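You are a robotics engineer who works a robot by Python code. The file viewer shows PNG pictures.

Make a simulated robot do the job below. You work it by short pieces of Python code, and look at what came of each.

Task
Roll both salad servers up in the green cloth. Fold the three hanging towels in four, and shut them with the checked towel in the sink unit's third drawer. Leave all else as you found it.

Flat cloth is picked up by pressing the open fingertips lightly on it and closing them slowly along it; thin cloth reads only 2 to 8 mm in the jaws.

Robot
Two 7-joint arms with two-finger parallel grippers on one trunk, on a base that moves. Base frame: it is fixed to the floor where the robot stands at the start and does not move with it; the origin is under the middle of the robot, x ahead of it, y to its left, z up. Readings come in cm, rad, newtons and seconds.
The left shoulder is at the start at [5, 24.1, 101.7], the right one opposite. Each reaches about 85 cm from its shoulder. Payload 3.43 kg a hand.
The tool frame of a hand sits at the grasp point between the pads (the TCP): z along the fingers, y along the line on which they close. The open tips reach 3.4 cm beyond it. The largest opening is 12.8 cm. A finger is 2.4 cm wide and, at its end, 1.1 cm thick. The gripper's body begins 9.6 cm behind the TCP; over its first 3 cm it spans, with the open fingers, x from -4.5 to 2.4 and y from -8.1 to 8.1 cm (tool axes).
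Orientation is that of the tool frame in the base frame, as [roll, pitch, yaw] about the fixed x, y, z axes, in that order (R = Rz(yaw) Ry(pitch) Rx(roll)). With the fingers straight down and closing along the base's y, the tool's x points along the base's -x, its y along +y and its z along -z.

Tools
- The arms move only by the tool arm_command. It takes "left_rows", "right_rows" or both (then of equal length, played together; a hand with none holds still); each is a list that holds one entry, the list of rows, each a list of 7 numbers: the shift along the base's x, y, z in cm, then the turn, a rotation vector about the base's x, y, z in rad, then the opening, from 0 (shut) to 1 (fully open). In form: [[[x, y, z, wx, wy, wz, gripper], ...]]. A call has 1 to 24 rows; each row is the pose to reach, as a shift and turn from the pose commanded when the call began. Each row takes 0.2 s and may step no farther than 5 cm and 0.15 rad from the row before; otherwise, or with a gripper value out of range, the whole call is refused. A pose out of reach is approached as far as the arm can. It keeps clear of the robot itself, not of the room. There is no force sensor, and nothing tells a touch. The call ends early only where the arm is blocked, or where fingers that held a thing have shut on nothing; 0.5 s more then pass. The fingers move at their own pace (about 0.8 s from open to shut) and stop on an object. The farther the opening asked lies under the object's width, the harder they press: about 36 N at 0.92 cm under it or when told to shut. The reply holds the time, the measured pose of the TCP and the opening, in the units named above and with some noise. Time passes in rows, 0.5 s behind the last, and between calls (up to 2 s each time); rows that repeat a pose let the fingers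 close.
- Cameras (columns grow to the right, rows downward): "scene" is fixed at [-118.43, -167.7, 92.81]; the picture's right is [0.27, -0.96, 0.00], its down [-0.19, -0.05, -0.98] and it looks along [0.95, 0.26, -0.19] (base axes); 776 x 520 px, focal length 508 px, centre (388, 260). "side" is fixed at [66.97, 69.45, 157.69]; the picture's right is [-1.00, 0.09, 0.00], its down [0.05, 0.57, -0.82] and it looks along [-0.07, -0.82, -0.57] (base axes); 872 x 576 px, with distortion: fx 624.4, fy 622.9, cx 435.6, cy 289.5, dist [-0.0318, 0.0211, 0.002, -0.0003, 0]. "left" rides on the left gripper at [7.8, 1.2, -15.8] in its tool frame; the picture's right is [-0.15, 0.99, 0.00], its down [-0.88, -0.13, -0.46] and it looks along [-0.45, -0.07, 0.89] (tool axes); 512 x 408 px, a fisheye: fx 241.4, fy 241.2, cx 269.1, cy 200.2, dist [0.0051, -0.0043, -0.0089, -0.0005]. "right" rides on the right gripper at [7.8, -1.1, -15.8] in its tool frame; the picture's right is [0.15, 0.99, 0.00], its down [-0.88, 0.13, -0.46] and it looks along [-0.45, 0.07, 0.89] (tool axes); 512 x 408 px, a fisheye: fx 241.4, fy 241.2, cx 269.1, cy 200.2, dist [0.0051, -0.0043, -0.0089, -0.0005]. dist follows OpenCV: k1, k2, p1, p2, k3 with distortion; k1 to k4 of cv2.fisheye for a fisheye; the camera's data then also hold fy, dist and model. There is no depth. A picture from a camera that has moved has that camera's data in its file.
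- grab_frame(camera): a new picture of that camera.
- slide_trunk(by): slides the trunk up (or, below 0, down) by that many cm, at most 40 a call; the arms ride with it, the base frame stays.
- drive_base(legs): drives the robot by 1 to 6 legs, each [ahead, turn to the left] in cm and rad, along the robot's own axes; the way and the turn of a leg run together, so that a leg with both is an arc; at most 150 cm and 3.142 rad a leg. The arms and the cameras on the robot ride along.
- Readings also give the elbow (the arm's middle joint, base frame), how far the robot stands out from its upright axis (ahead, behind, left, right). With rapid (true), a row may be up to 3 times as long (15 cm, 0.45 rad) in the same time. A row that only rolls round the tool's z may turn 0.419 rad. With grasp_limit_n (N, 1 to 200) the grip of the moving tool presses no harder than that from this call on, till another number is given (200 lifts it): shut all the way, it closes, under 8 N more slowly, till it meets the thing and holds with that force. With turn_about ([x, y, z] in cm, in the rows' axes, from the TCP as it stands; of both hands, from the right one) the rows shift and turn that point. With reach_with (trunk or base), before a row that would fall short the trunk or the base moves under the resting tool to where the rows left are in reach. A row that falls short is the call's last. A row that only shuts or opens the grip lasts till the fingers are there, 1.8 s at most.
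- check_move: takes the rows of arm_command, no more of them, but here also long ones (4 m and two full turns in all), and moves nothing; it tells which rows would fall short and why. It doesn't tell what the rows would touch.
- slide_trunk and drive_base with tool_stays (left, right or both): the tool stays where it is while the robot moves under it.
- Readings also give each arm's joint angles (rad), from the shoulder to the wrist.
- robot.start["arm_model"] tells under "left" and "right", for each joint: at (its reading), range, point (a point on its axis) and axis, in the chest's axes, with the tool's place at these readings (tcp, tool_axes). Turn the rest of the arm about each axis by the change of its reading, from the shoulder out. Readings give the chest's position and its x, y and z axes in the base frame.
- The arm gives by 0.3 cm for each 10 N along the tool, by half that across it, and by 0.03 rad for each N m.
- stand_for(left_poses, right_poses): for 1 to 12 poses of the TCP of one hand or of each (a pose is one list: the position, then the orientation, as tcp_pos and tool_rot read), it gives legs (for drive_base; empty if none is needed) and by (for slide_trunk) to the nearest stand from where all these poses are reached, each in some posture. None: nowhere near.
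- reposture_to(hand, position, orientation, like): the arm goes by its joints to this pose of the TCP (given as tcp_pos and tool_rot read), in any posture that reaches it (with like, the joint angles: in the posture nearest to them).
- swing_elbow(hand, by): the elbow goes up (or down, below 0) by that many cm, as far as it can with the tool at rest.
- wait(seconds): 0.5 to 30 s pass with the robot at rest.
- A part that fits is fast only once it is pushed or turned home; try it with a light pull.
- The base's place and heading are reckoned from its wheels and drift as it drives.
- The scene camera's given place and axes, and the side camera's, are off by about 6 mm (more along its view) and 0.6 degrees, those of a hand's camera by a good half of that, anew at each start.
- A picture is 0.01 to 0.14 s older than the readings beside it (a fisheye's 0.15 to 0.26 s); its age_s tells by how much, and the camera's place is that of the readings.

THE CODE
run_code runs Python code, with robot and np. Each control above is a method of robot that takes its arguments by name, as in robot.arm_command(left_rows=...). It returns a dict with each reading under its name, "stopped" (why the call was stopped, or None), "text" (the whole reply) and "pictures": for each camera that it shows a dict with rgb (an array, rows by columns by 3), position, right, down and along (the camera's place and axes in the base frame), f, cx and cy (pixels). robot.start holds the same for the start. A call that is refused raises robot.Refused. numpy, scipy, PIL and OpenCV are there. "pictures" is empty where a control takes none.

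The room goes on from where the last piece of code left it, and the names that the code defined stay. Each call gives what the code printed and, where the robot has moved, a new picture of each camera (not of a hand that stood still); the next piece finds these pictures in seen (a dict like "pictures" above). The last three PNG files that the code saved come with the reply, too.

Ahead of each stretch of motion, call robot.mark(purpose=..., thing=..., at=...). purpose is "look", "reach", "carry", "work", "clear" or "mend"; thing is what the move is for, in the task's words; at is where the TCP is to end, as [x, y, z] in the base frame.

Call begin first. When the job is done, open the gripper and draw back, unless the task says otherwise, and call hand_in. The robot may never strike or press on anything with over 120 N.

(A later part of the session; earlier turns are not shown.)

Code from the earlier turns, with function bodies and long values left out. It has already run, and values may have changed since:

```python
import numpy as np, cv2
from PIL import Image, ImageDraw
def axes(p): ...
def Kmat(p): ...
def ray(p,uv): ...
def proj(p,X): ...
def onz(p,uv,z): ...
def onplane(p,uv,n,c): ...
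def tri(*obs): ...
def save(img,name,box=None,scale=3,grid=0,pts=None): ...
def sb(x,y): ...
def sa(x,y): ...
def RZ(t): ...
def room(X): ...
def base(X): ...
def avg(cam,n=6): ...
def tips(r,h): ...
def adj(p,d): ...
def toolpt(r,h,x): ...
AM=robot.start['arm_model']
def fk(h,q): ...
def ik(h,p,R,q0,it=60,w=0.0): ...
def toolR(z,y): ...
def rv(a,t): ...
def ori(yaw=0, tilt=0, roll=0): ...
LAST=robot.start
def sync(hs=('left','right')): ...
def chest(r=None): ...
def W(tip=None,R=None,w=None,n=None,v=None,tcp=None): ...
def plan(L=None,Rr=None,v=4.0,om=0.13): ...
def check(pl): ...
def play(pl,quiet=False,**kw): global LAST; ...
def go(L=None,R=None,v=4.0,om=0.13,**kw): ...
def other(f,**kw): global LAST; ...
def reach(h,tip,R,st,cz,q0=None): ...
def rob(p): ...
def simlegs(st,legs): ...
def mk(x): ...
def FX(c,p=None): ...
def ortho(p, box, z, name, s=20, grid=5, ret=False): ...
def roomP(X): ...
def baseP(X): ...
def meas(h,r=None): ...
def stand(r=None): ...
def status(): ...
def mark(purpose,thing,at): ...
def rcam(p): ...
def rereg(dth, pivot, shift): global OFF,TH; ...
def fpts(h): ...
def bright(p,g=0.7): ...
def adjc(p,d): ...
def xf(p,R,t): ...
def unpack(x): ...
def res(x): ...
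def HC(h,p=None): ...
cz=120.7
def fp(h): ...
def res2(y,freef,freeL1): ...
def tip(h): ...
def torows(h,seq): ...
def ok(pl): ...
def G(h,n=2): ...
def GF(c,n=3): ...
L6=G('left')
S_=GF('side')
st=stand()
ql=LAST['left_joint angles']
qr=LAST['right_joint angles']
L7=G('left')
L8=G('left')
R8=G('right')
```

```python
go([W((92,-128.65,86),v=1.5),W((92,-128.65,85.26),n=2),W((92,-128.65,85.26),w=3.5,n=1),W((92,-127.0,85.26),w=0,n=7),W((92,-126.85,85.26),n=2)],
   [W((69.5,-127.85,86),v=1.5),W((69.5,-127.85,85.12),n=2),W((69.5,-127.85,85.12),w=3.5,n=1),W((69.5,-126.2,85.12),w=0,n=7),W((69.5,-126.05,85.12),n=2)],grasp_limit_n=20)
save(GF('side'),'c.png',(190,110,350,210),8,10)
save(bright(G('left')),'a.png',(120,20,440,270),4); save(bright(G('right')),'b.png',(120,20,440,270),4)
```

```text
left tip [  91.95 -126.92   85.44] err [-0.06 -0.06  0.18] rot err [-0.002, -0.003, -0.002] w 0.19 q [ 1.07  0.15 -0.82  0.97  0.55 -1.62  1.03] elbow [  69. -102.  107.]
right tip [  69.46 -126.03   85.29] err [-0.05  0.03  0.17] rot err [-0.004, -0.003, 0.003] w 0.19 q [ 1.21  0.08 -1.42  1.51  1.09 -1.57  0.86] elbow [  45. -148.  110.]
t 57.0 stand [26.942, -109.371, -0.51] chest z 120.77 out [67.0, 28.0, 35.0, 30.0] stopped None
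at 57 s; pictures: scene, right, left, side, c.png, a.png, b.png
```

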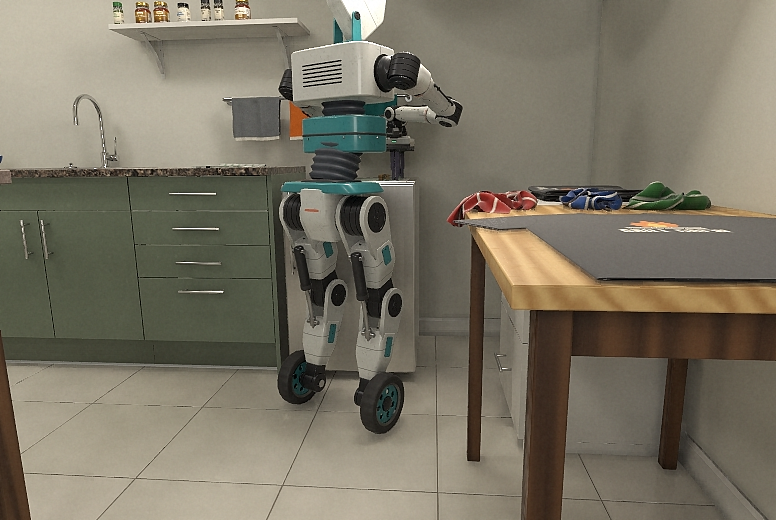

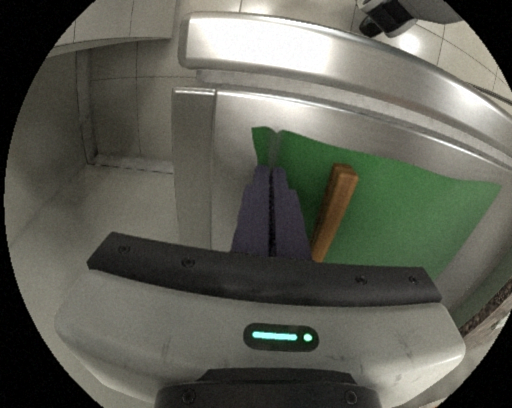

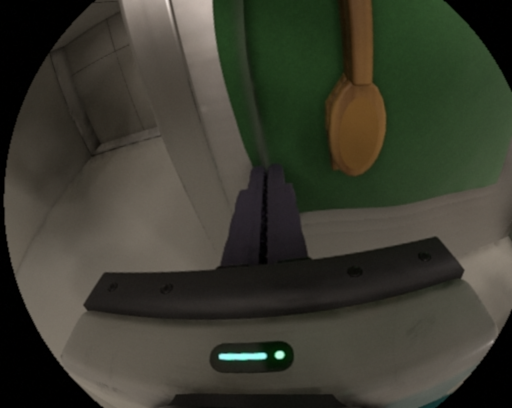

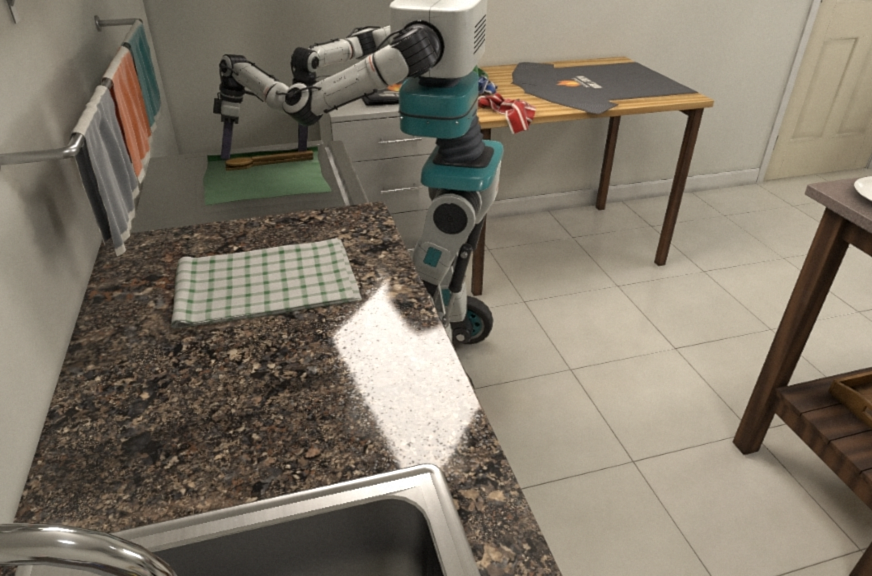

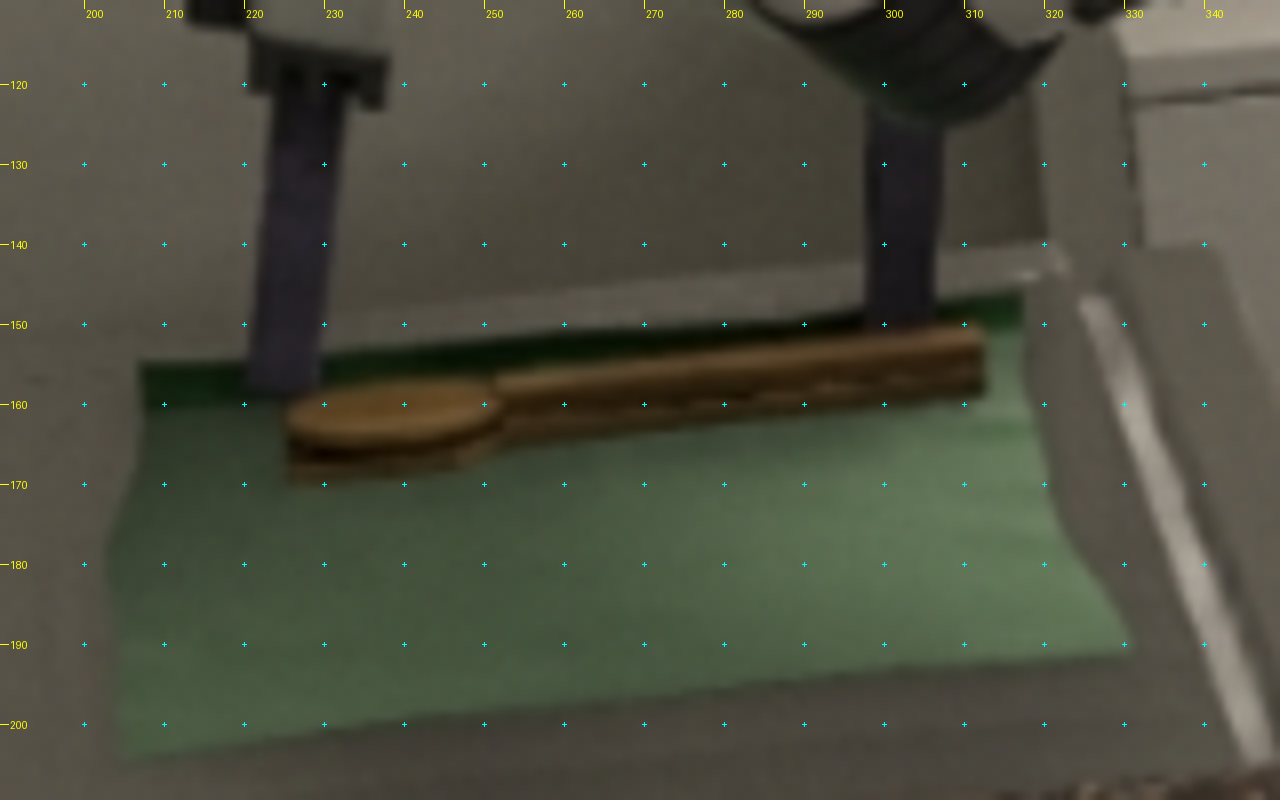

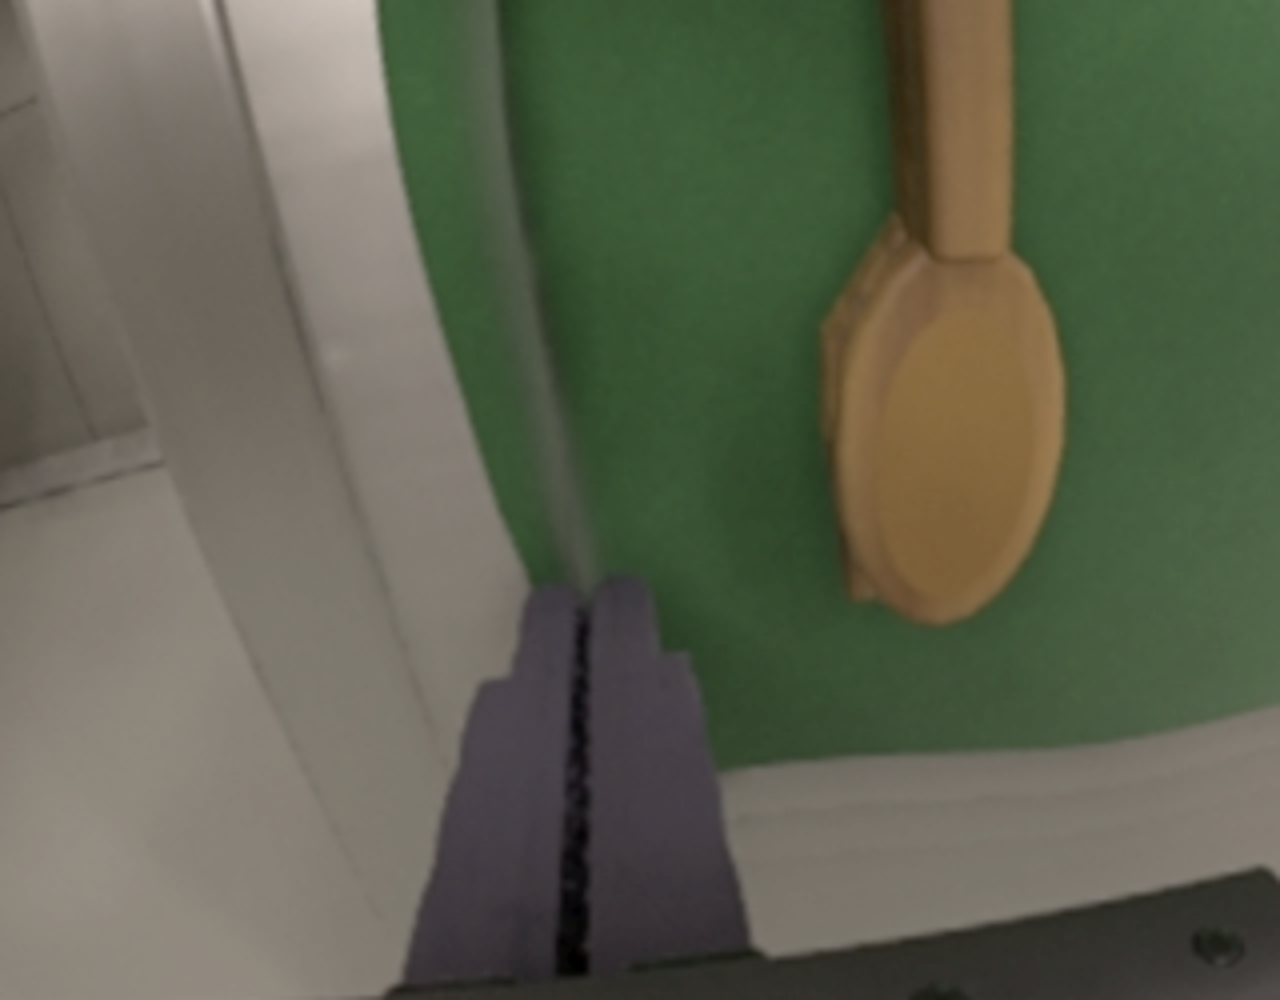

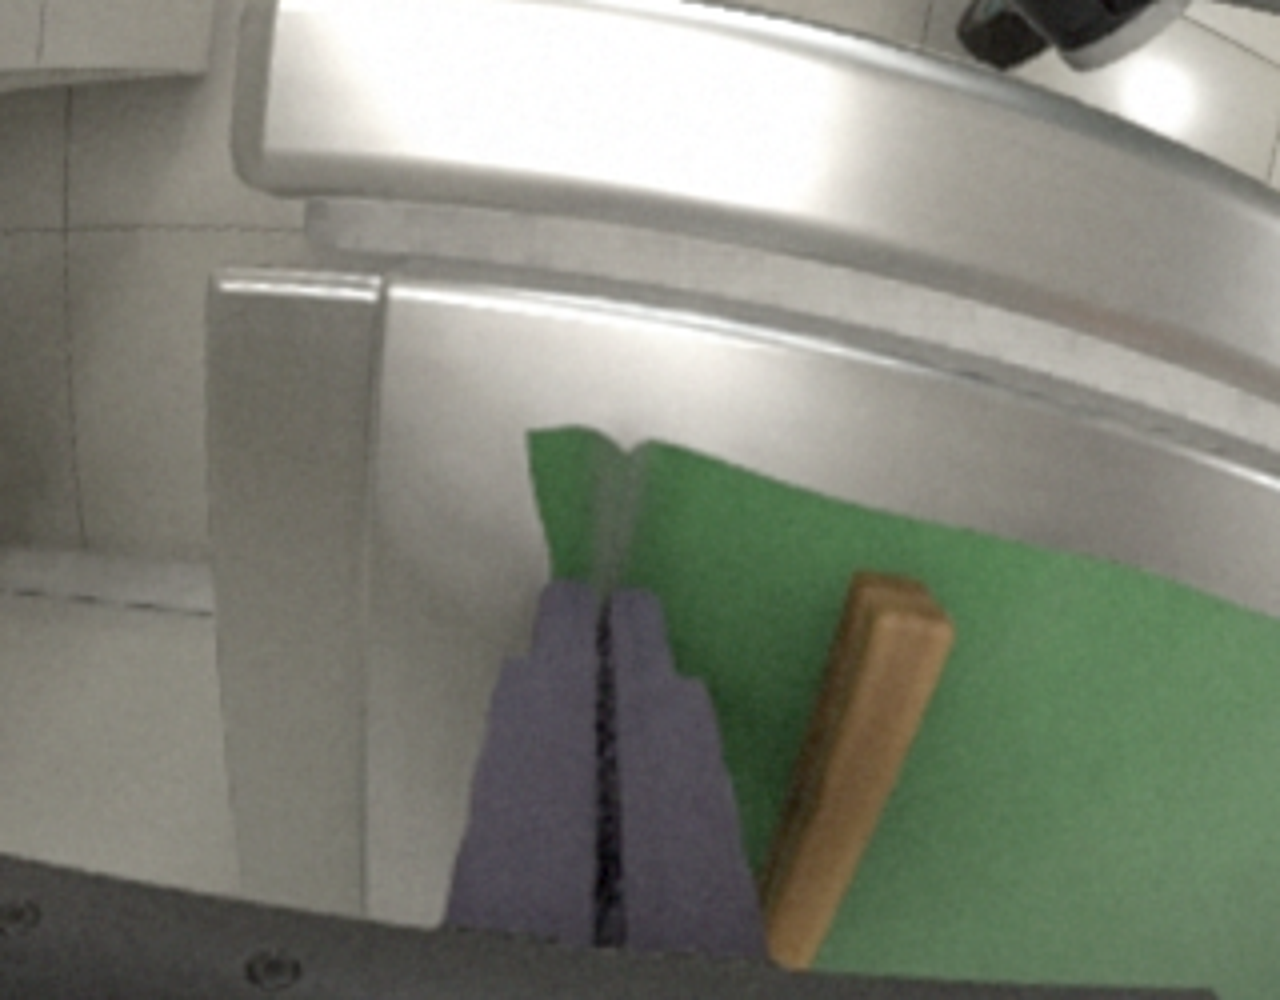

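```python
mark('work','green cloth',(91.2,-116.8,90.9))
play(ok(plan([W((92,-126.3,87.2),ori(0,15,-5),v=1),W((92,-124.6,89.0),ori(0,15,-17),v=1),W((92,-122,89.6),ori(0,15,-31),v=1),W((92,-119.2,88.6),ori(0,15,-45),v=1)],
             [W((69.5,-125.4,87.1),ori(0,8,0)),W((69.5,-123.6,89.1),ori(0,8,-3)),W((69.5,-120.8,89.7),ori(0,8,-6)),W((69.5,-117.7,88.2),ori(0,8,-9))])))
def looks(box=(190,110,350,210),hb=(100,20,440,270),hs=('left','right'),sc=8,g=.7):
    ims=[Image.fromarray(bright(G(h),g)['rgb']).crop(hb) for h in hs]
    if ims:
        w,h=ims[0].size; o=Image.new('RGB',(w*len(ims),h))
        for i,m in enumerate(ims): o.paste(m,(i*w,0))
        k=min(4,1600/o.width); o.resize((int(o.width*k),int(o.height*k)),Image.BICUBIC).save('h.png')
    if box: save(bright(GF('side'),.8),'s.png',box,sc,10)
looks()
```

```text
14 rows: every row is in reach
left tip [  91.99 -119.22   88.65] err [-0.01 -0.02  0.06] rot err [0.003, -0.004, -0.004] w 0.19 q [ 0.47  0.64 -0.28  1.62  1.08 -1.14  0.87] elbow [ 64. -81.  99.]
right tip [  69.5  -117.73   88.25] err [-0.01 -0.03  0.05] rot err [0.001, -0.002, 0.001] w 0.19 q [ 1.29 -0.24 -1.49  1.35  1.07 -1.72  1.02] elbow [  49. -139.  113.]
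t 60.3 stand [26.942, -109.371, -0.51] chest z 120.69 out [63.0, 28.0, 49.0, 30.0] stopped None
at 60 s; pictures: scene, right, left, side, h.png, s.png
```

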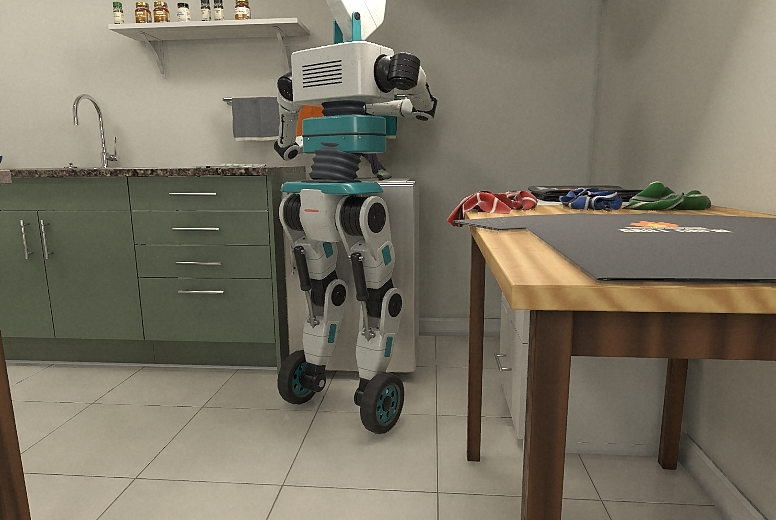

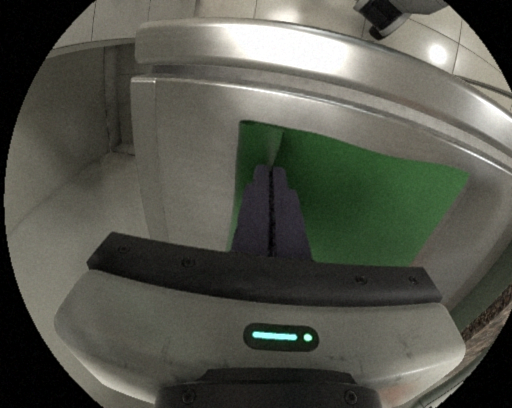

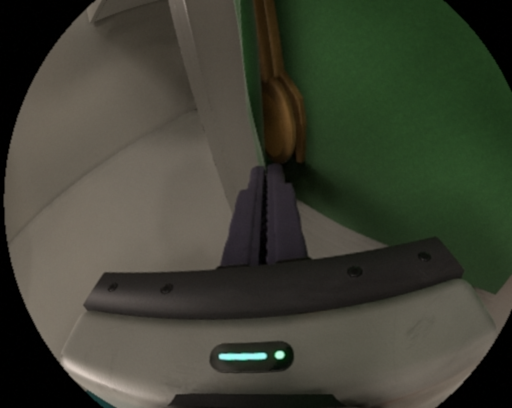

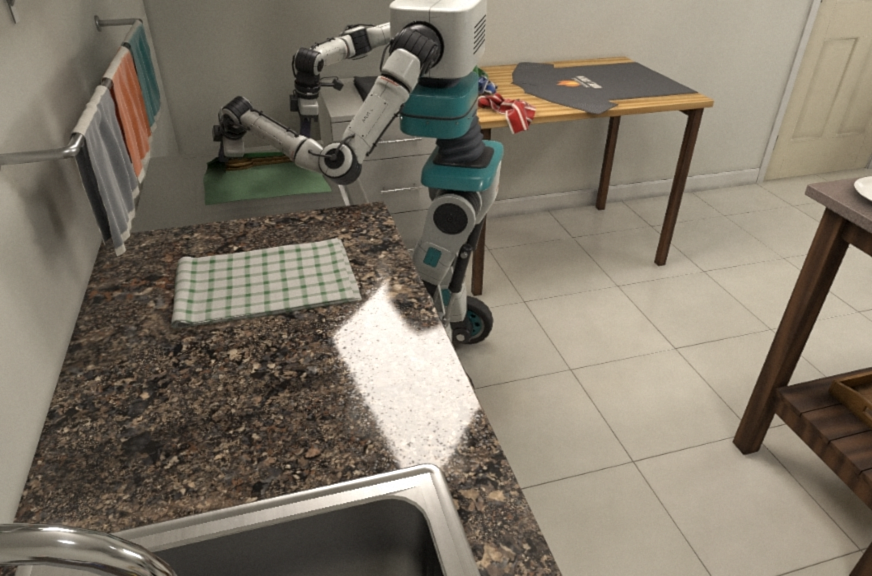

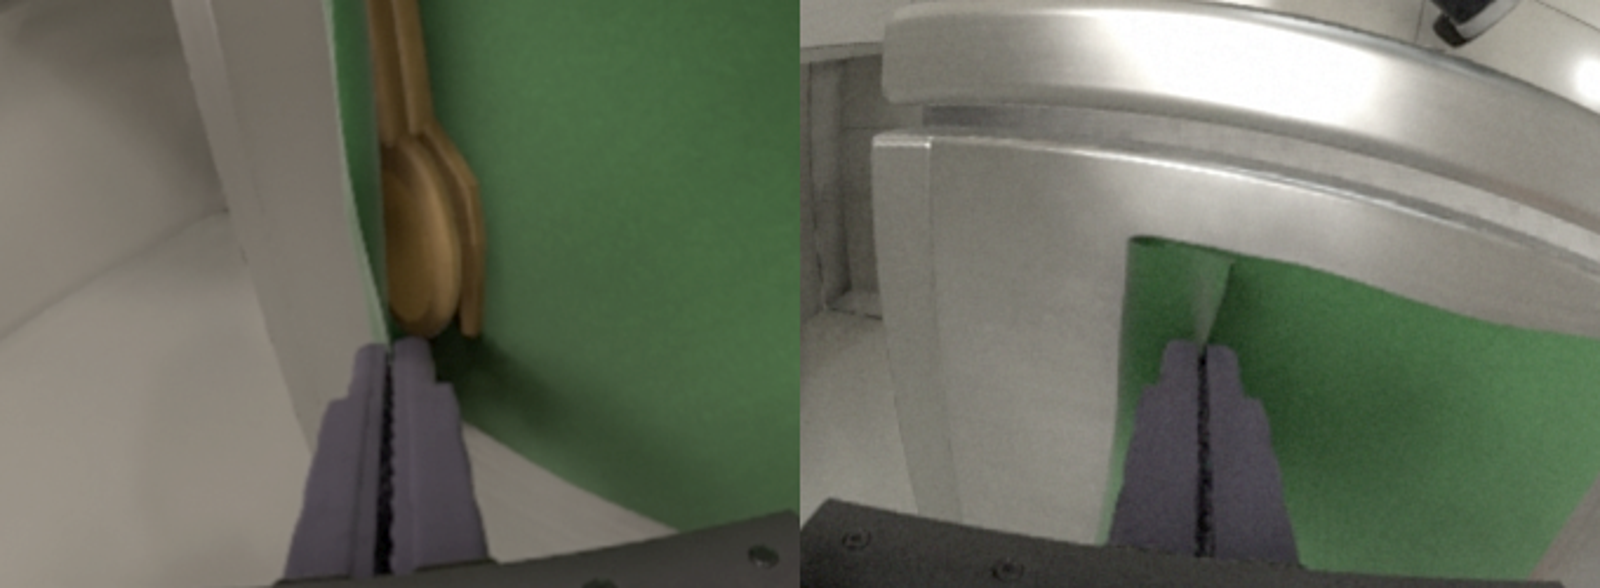

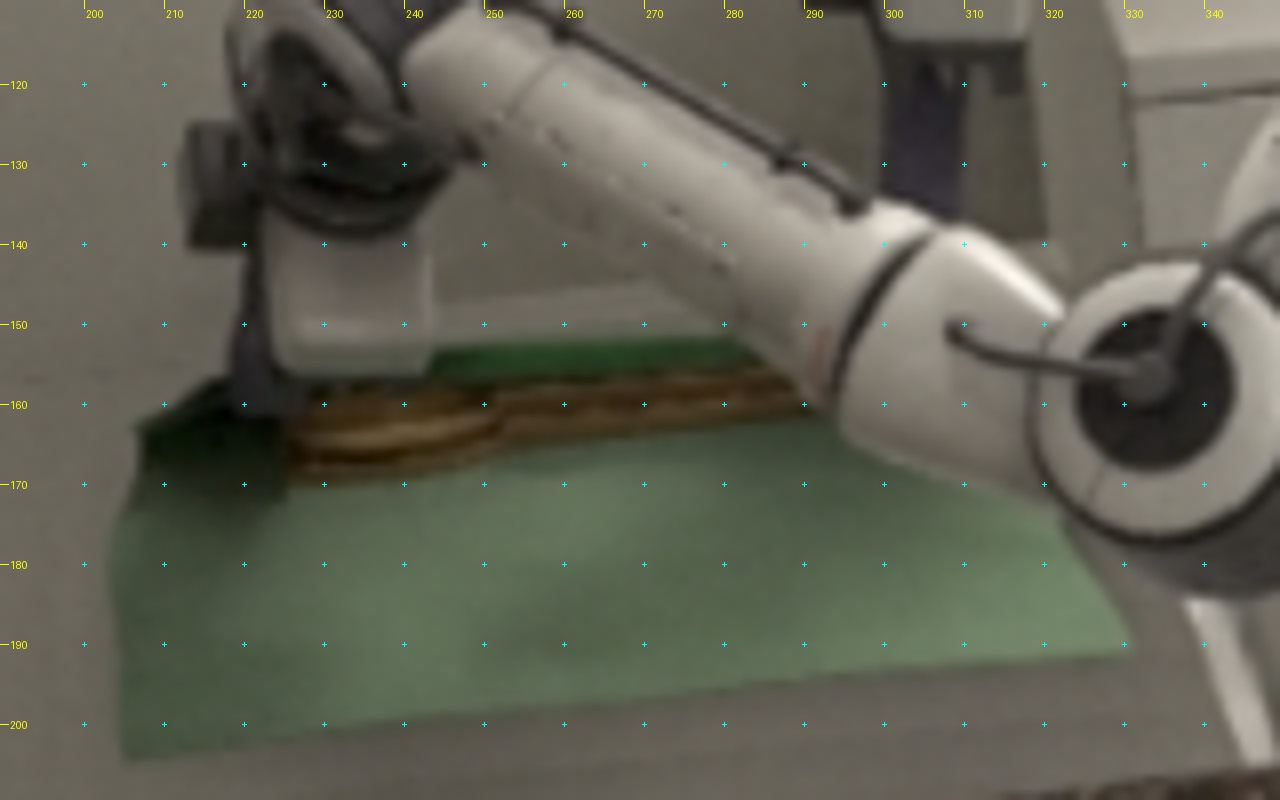

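```python
play(ok(plan([W((92,-118.9,88.6),n=1),W(w=1.6,n=1),W((92,-117,88.5),v=0.7),W((92,-113.5,87.7),v=0.9),W((90,-111,91),ori(0,15,-38),v=2)],
             [W((69.5,-117.3,88.0),n=1),W(w=1.6,n=1),W((69.5,-115.5,87.4)),W((69.5,-112.8,86.6),ori(0,9,-5)),W((68,-113,91),ori(0,14,0))])))
looks()
```

```text
12 rows: right hand would fall short: row 5, 6, 7, 8, 9 (row 5: the arm would meet the robot's body; short by 0.3 cm and 0.0 rad; another posture of the arm reaches the last pose; with reach_with the robot looks for a place from which the rows are in reach)
Traceback (most recent call last):
  File "code32", line 2, in <module>
    play(ok(plan([W((92,-118.9,88.6),n=1),W(w=1.6,n=1),W((92,-117,88.5),v=0.7),W((92,-113.5,87.7),v=0.9),W((90,-111,91),ori(0,15,-38),v=2)],
         ~~^^^^^^^^^^^^^^^^^^^^^^^^^^^^^^^^^^^^^^^^^^^^^^^^^^^^^^^^^^^^^^^^^^^^^^^^^^^^^^^^^^^^^^^^^^^^^^^^^^^^^^^^^^^^^^^^^^^^^^^^^^^^^^^^^
  File "code24", line 12, in ok
    if 'every row is in reach' not in t or 'short' in t: raise RuntimeError('not in reach')
                                                         ^^^^^^^^^^^^^^^^^^^^^^^^^^^^^^^^^^
RuntimeError: not in reach
at 60 s; pictures: scene, side
```

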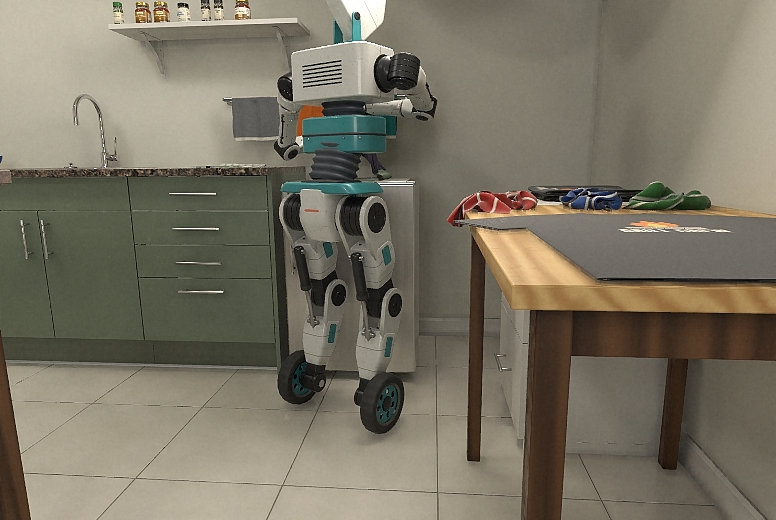

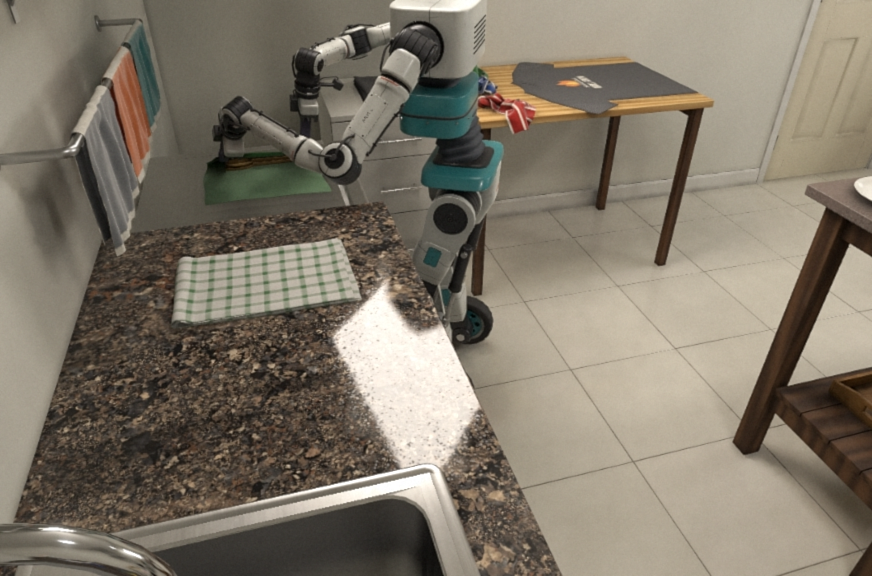

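```python
play(ok(plan([W((92,-118.9,88.6),n=1),W(w=1.6,n=1),W((92,-117,88.5),v=0.7),W((92,-113.5,87.7),v=0.9),W((90.5,-112,91),ori(0,15,-36),v=2)],
             [W((69.5,-117.3,88.0),ori(0,8,-8),n=1),W(w=1.6,n=1),W((69.5,-115.5,87.4),ori(0,8,-4)),W((69.5,-112.8,86.6),ori(0,9,2)),W((68,-113,91),ori(0,14,6))])))
looks()
```

```text
12 rows: every row is in reach
left tip [  90.48 -111.94   90.99] err [-0.03  0.04 -0.01] rot err [0.004, -0.001, 0.004] w 1.61 q [ 0.43  0.82 -0.23  1.78  1.11 -1.31  0.95] elbow [ 64. -77. 102.]
right tip [  68.03 -112.98   91.03] err [0.01 0.02 0.03] rot err [-0.001, -0.005, 0.003] w 1.61 q [ 1.24 -0.13 -1.39  1.61  1.05 -1.6   1.14] elbow [  48. -142.  111.]
t 63.6 stand [26.942, -109.371, -0.51] chest z 120.76 out [58.0, 28.0, 54.0, 30.0] stopped None
at 64 s; pictures: scene, right, left, side, h.png, s.png
```

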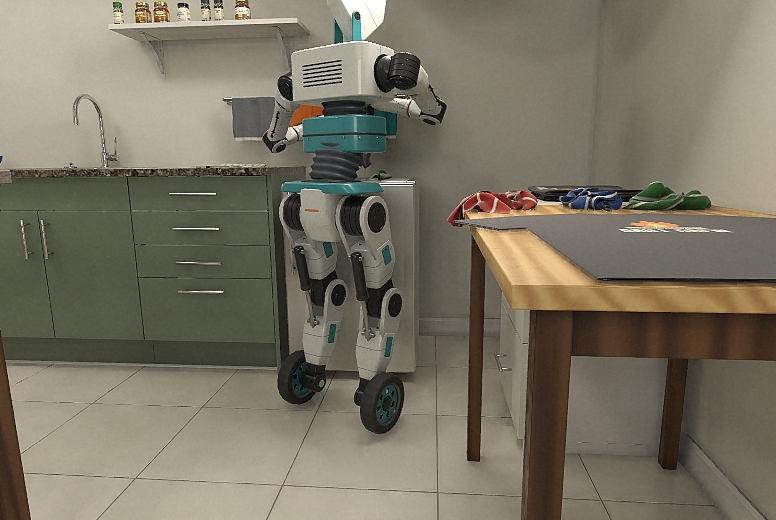

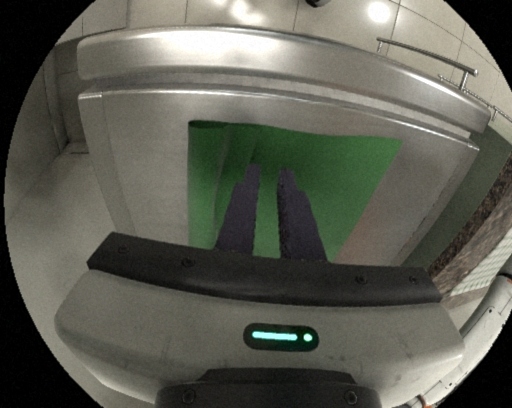

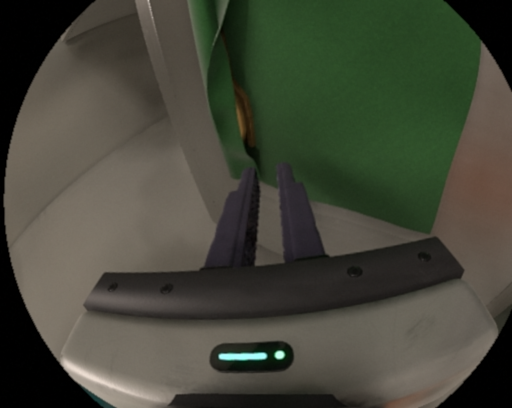

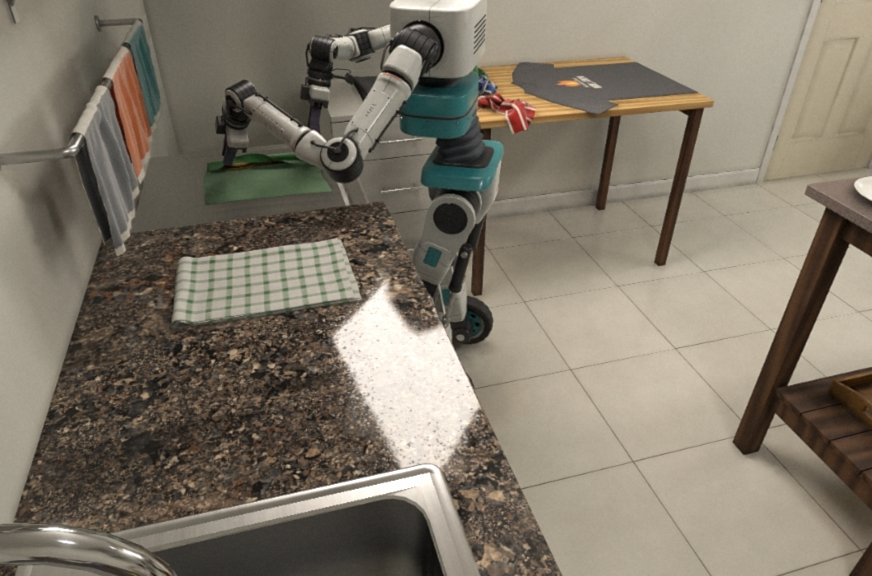

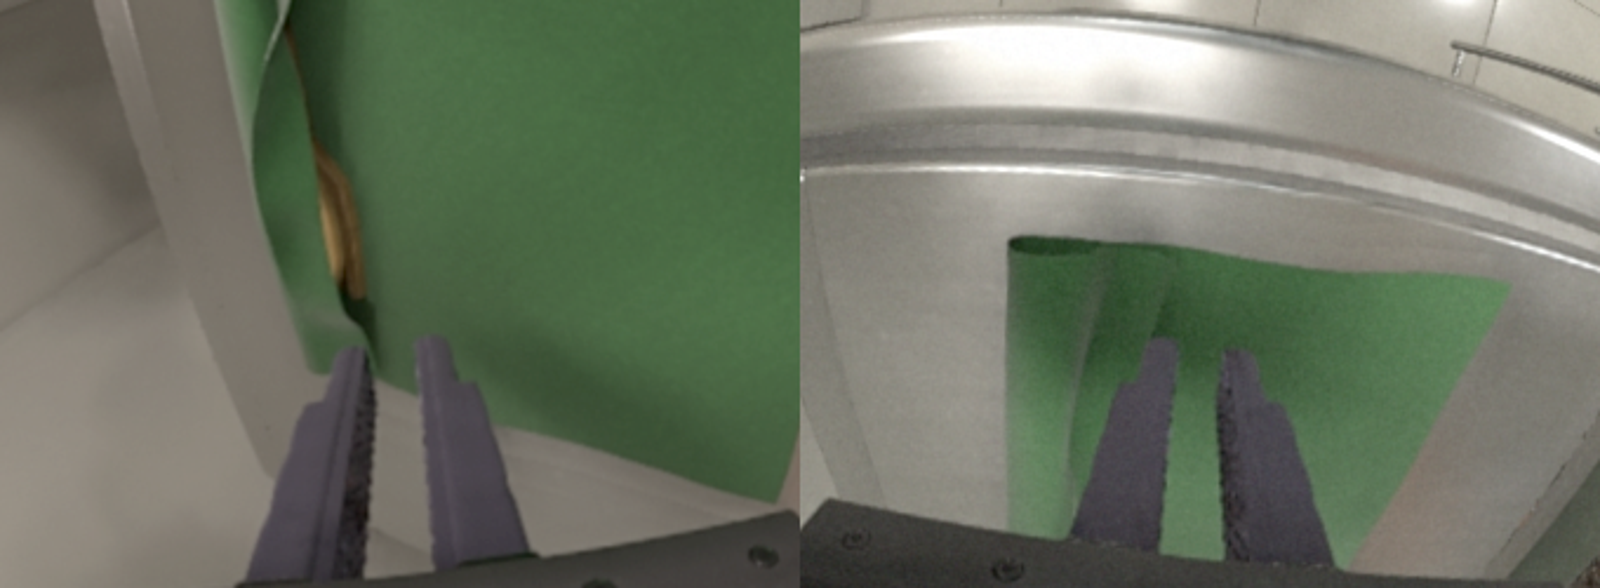

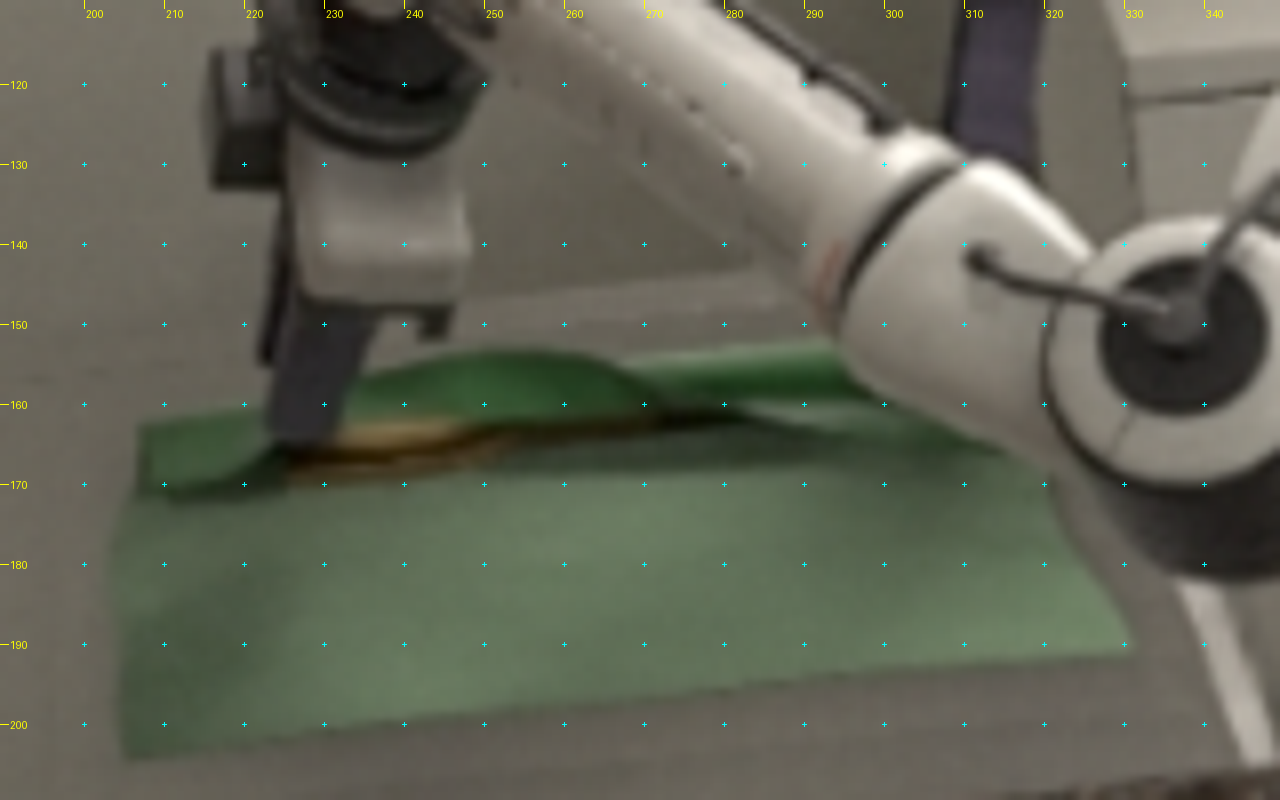

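```python
def family(h,tip_,R,st,cz,n=150,seed=0):
    rng=np.random.default_rng(seed); Rs=RZ(st[2]); c=np.array([st[0],st[1],cz]); p=Rs.T@(np.array(tip_,float)-3.4*R[:,2]-c); lim=np.array(AM[h]['range']); out=[]
    for i in range(n):
        q,e=ik(h,p,Rs.T@R,lim[:,0]+rng.random(7)*(lim[:,1]-lim[:,0]),it=40)
        if e<1e-3: out.append(np.r_[q,c+Rs@fk(h,q)[2][3]])
    return np.array(out)
for nm,R in[('cam down',ori(0,87)),('cam up',ori(0,87)@rv((0,0,1),np.pi))]:
    F=family('right',(69,-119.6,86.6),R,stand(),120.7,90); F=F[np.lexsort((F[:,8],np.sign(F[:,5])))]; print(nm); print(F[::2].round(2))
```

```text
cam down
[[   0.83    0.18   -2.07    1.77   -0.89   -1.42    1.9    36.97 -147.03   99.24]
 [   0.93    0.12   -2.19    1.77   -0.81   -1.51    1.98   39.63 -146.47  101.3 ]
 [   0.48    0.29   -1.68    1.77   -1.13   -1.11    1.69   28.15 -145.65   93.73]
 [   1.08   -0.01   -2.36    1.77   -0.64   -1.65    2.13   43.66 -144.43  104.9 ]
 [   1.21   -0.16   -2.52    1.77   -0.46   -1.76    2.3    46.86 -141.14  108.44]
 [   0.08    0.24   -1.23    1.77   -1.35   -0.73    1.53   19.39 -139.25   90.3 ]
 [  -0.08    0.17   -1.05    1.77   -1.45   -0.55    1.48   16.39 -135.18   89.88]
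 [  -0.39   -0.09   -0.69    1.77   -1.9    -0.14    1.6    12.59 -124.47   91.61]
 [  -0.44   -0.15   -0.62    1.77   -2.44   -0.07    2.07   12.41 -122.12   92.44]
 [  -0.45   -0.17   -0.61    1.77   -2.83   -0.06    2.44   12.4  -121.43   92.71]
 [  -0.5    -0.25   -0.54    1.77    2.18   -0.09   -2.64   12.52 -119.17   93.72]
 [  -0.55   -0.33   -0.47    1.77    1.8    -0.18   -2.33   12.96 -116.6    95.06]
 [  -0.57   -0.37   -0.44    1.77    1.72   -0.23   -2.29   13.28 -115.45   95.75]
 [  -0.58   -0.38   -0.44    1.77    1.71   -0.24   -2.28   13.31 -115.33   95.82]
 [   0.77    0.21   -2.      1.77    2.2     1.37   -1.29   35.27 -147.12   98.02]
 [   0.88    0.16   -2.12    1.77    2.29    1.46   -1.21   38.16 -146.83  100.12]
 [   0.53    0.28   -1.73    1.77    2.04    1.15   -1.43   29.31 -146.08   94.34]
 [  -0.02    0.2    -1.12    1.77    1.73    0.62   -1.65   17.48 -136.82   89.96]
 [  -0.42   -0.13   -0.65    1.76    0.98    0.09   -1.32   12.45 -122.94   92.13]
 [  -0.47   -0.19   -0.59    1.76   -0.16    0.05   -0.25   12.41 -120.78   92.98]
 [  -0.47   -0.2    -0.58    1.76   -0.23    0.06   -0.18   12.41 -120.68   93.03]
 [  -0.48   -0.22   -0.57    1.76   -0.64    0.07    0.21   12.45 -120.02   93.32]
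 [  -0.58   -0.38   -0.43    1.77   -1.44    0.24    0.86   13.34 -115.28   95.85]]
cam up
[[   0.67    0.25   -1.89    1.77   -1.01   -1.28   -1.35   32.84 -146.98   96.43]
 [   0.9     0.14   -2.15    1.77   -0.84   -1.48   -1.19   38.68 -146.74  100.55]
 [   0.98    0.08   -2.24    1.77   -0.76   -1.56   -1.12   40.96 -145.98  102.42]
 [   1.03    0.04   -2.31    1.77   -0.7    -1.6    -1.07   42.36 -145.28  103.66]
 [   1.16   -0.1    -2.46    1.77   -0.53   -1.72   -0.91   45.72 -142.57  107.07]
 [   1.19   -0.13   -2.5     1.77   -0.49   -1.74   -0.87   46.34 -141.84  107.8 ]
 [  -0.16    0.13   -0.96    1.77   -1.51   -0.46   -1.68   15.18 -133.     89.94]
 [  -0.21    0.09   -0.9     1.77   -1.56   -0.39   -1.69   14.38 -131.23   90.11]
 [  -0.44   -0.16   -0.62    1.77   -2.51   -0.07   -1.     12.4  -121.99   92.49]
 [  -0.45   -0.17   -0.61    1.77   -2.69   -0.06   -0.83   12.4  -121.66   92.62]
 [  -0.45   -0.17   -0.61    1.77   -2.71   -0.06   -0.82   12.4  -121.63   92.63]
 [  -0.45   -0.17   -0.61    1.77   -2.79   -0.06   -0.73   12.4  -121.49   92.69]
 [  -0.45   -0.17   -0.61    1.77   -2.84   -0.06   -0.69   12.4  -121.43   92.71]
 [  -0.48   -0.21   -0.57    1.77    2.56   -0.06    0.16   12.44 -120.13   93.27]
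 [  -0.57   -0.37   -0.45    1.77    1.73   -0.22    0.85   13.22 -115.66   95.62]
 [  -0.58   -0.38   -0.43    1.77    1.71   -0.24    0.86   13.34 -115.28   95.86]
 [   0.87    0.16   -2.12    1.77    2.28    1.46    1.93   38.08 -146.85  100.06]
 [   0.58    0.27   -1.8     1.77    2.08    1.2     1.75   30.7  -146.52   95.13]
 [   0.47    0.29   -1.67    1.77    2.01    1.1     1.69   27.91 -145.54   93.6 ]
 [   0.3     0.29   -1.47    1.77    1.91    0.94    1.61   24.   -143.35   91.8 ]
 [  -0.02    0.2    -1.12    1.77    1.73    0.62    1.5    17.53 -136.9    89.96]
 [  -0.33   -0.02   -0.76    1.76    1.41    0.23    1.49   12.98 -126.73   90.96]
 [  -0.43   -0.14   -0.64    1.76    0.83    0.08    1.95   12.42 -122.48   92.3 ]
 [  -0.47   -0.2    -0.58    1.76   -0.25    0.06    2.98   12.42 -120.67   93.03]
 [  -0.48   -0.21   -0.57    1.76   -0.58    0.06   -2.98   12.44 -120.13   93.27]
 [  -0.48   -0.21   -0.57    1.76   -0.58    0.06   -2.98   12.44 -120.13   93.27]
 [  -0.57   -0.36   -0.45    1.76   -1.41    0.22   -2.29   13.19 -115.79   95.54]
 [  -0.57   -0.38   -0.44    1.76   -1.43    0.24   -2.28   13.31 -115.39   95.79]
 [  -0.58   -0.38   -0.43    1.77   -1.44    0.24   -2.28   13.34 -115.28   95.85]]
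at 64 s; pictures: none, as the robot has not moved
```

```python
def wait(t=0.5):
    global LAST
    LAST=robot.wait(seconds=t); return LAST
wait(0.5)
L9=G('left',4); R9=G('right',4); S9=GF('side')
save(bright(L9),'a.png',(150,0,350,230),5,10); ortho(R9,(56,100,-135,-92),86.5,'b.png',24); save(bright(S9),'s.png',(190,130,350,210),8,10)
print(L9['position'],R9['position'])
```

```text
[  78.37 -101.46  103.58] [  55.68 -115.85  107.89]
at 64 s; pictures: scene, side, a.png, b.png, s.png
```

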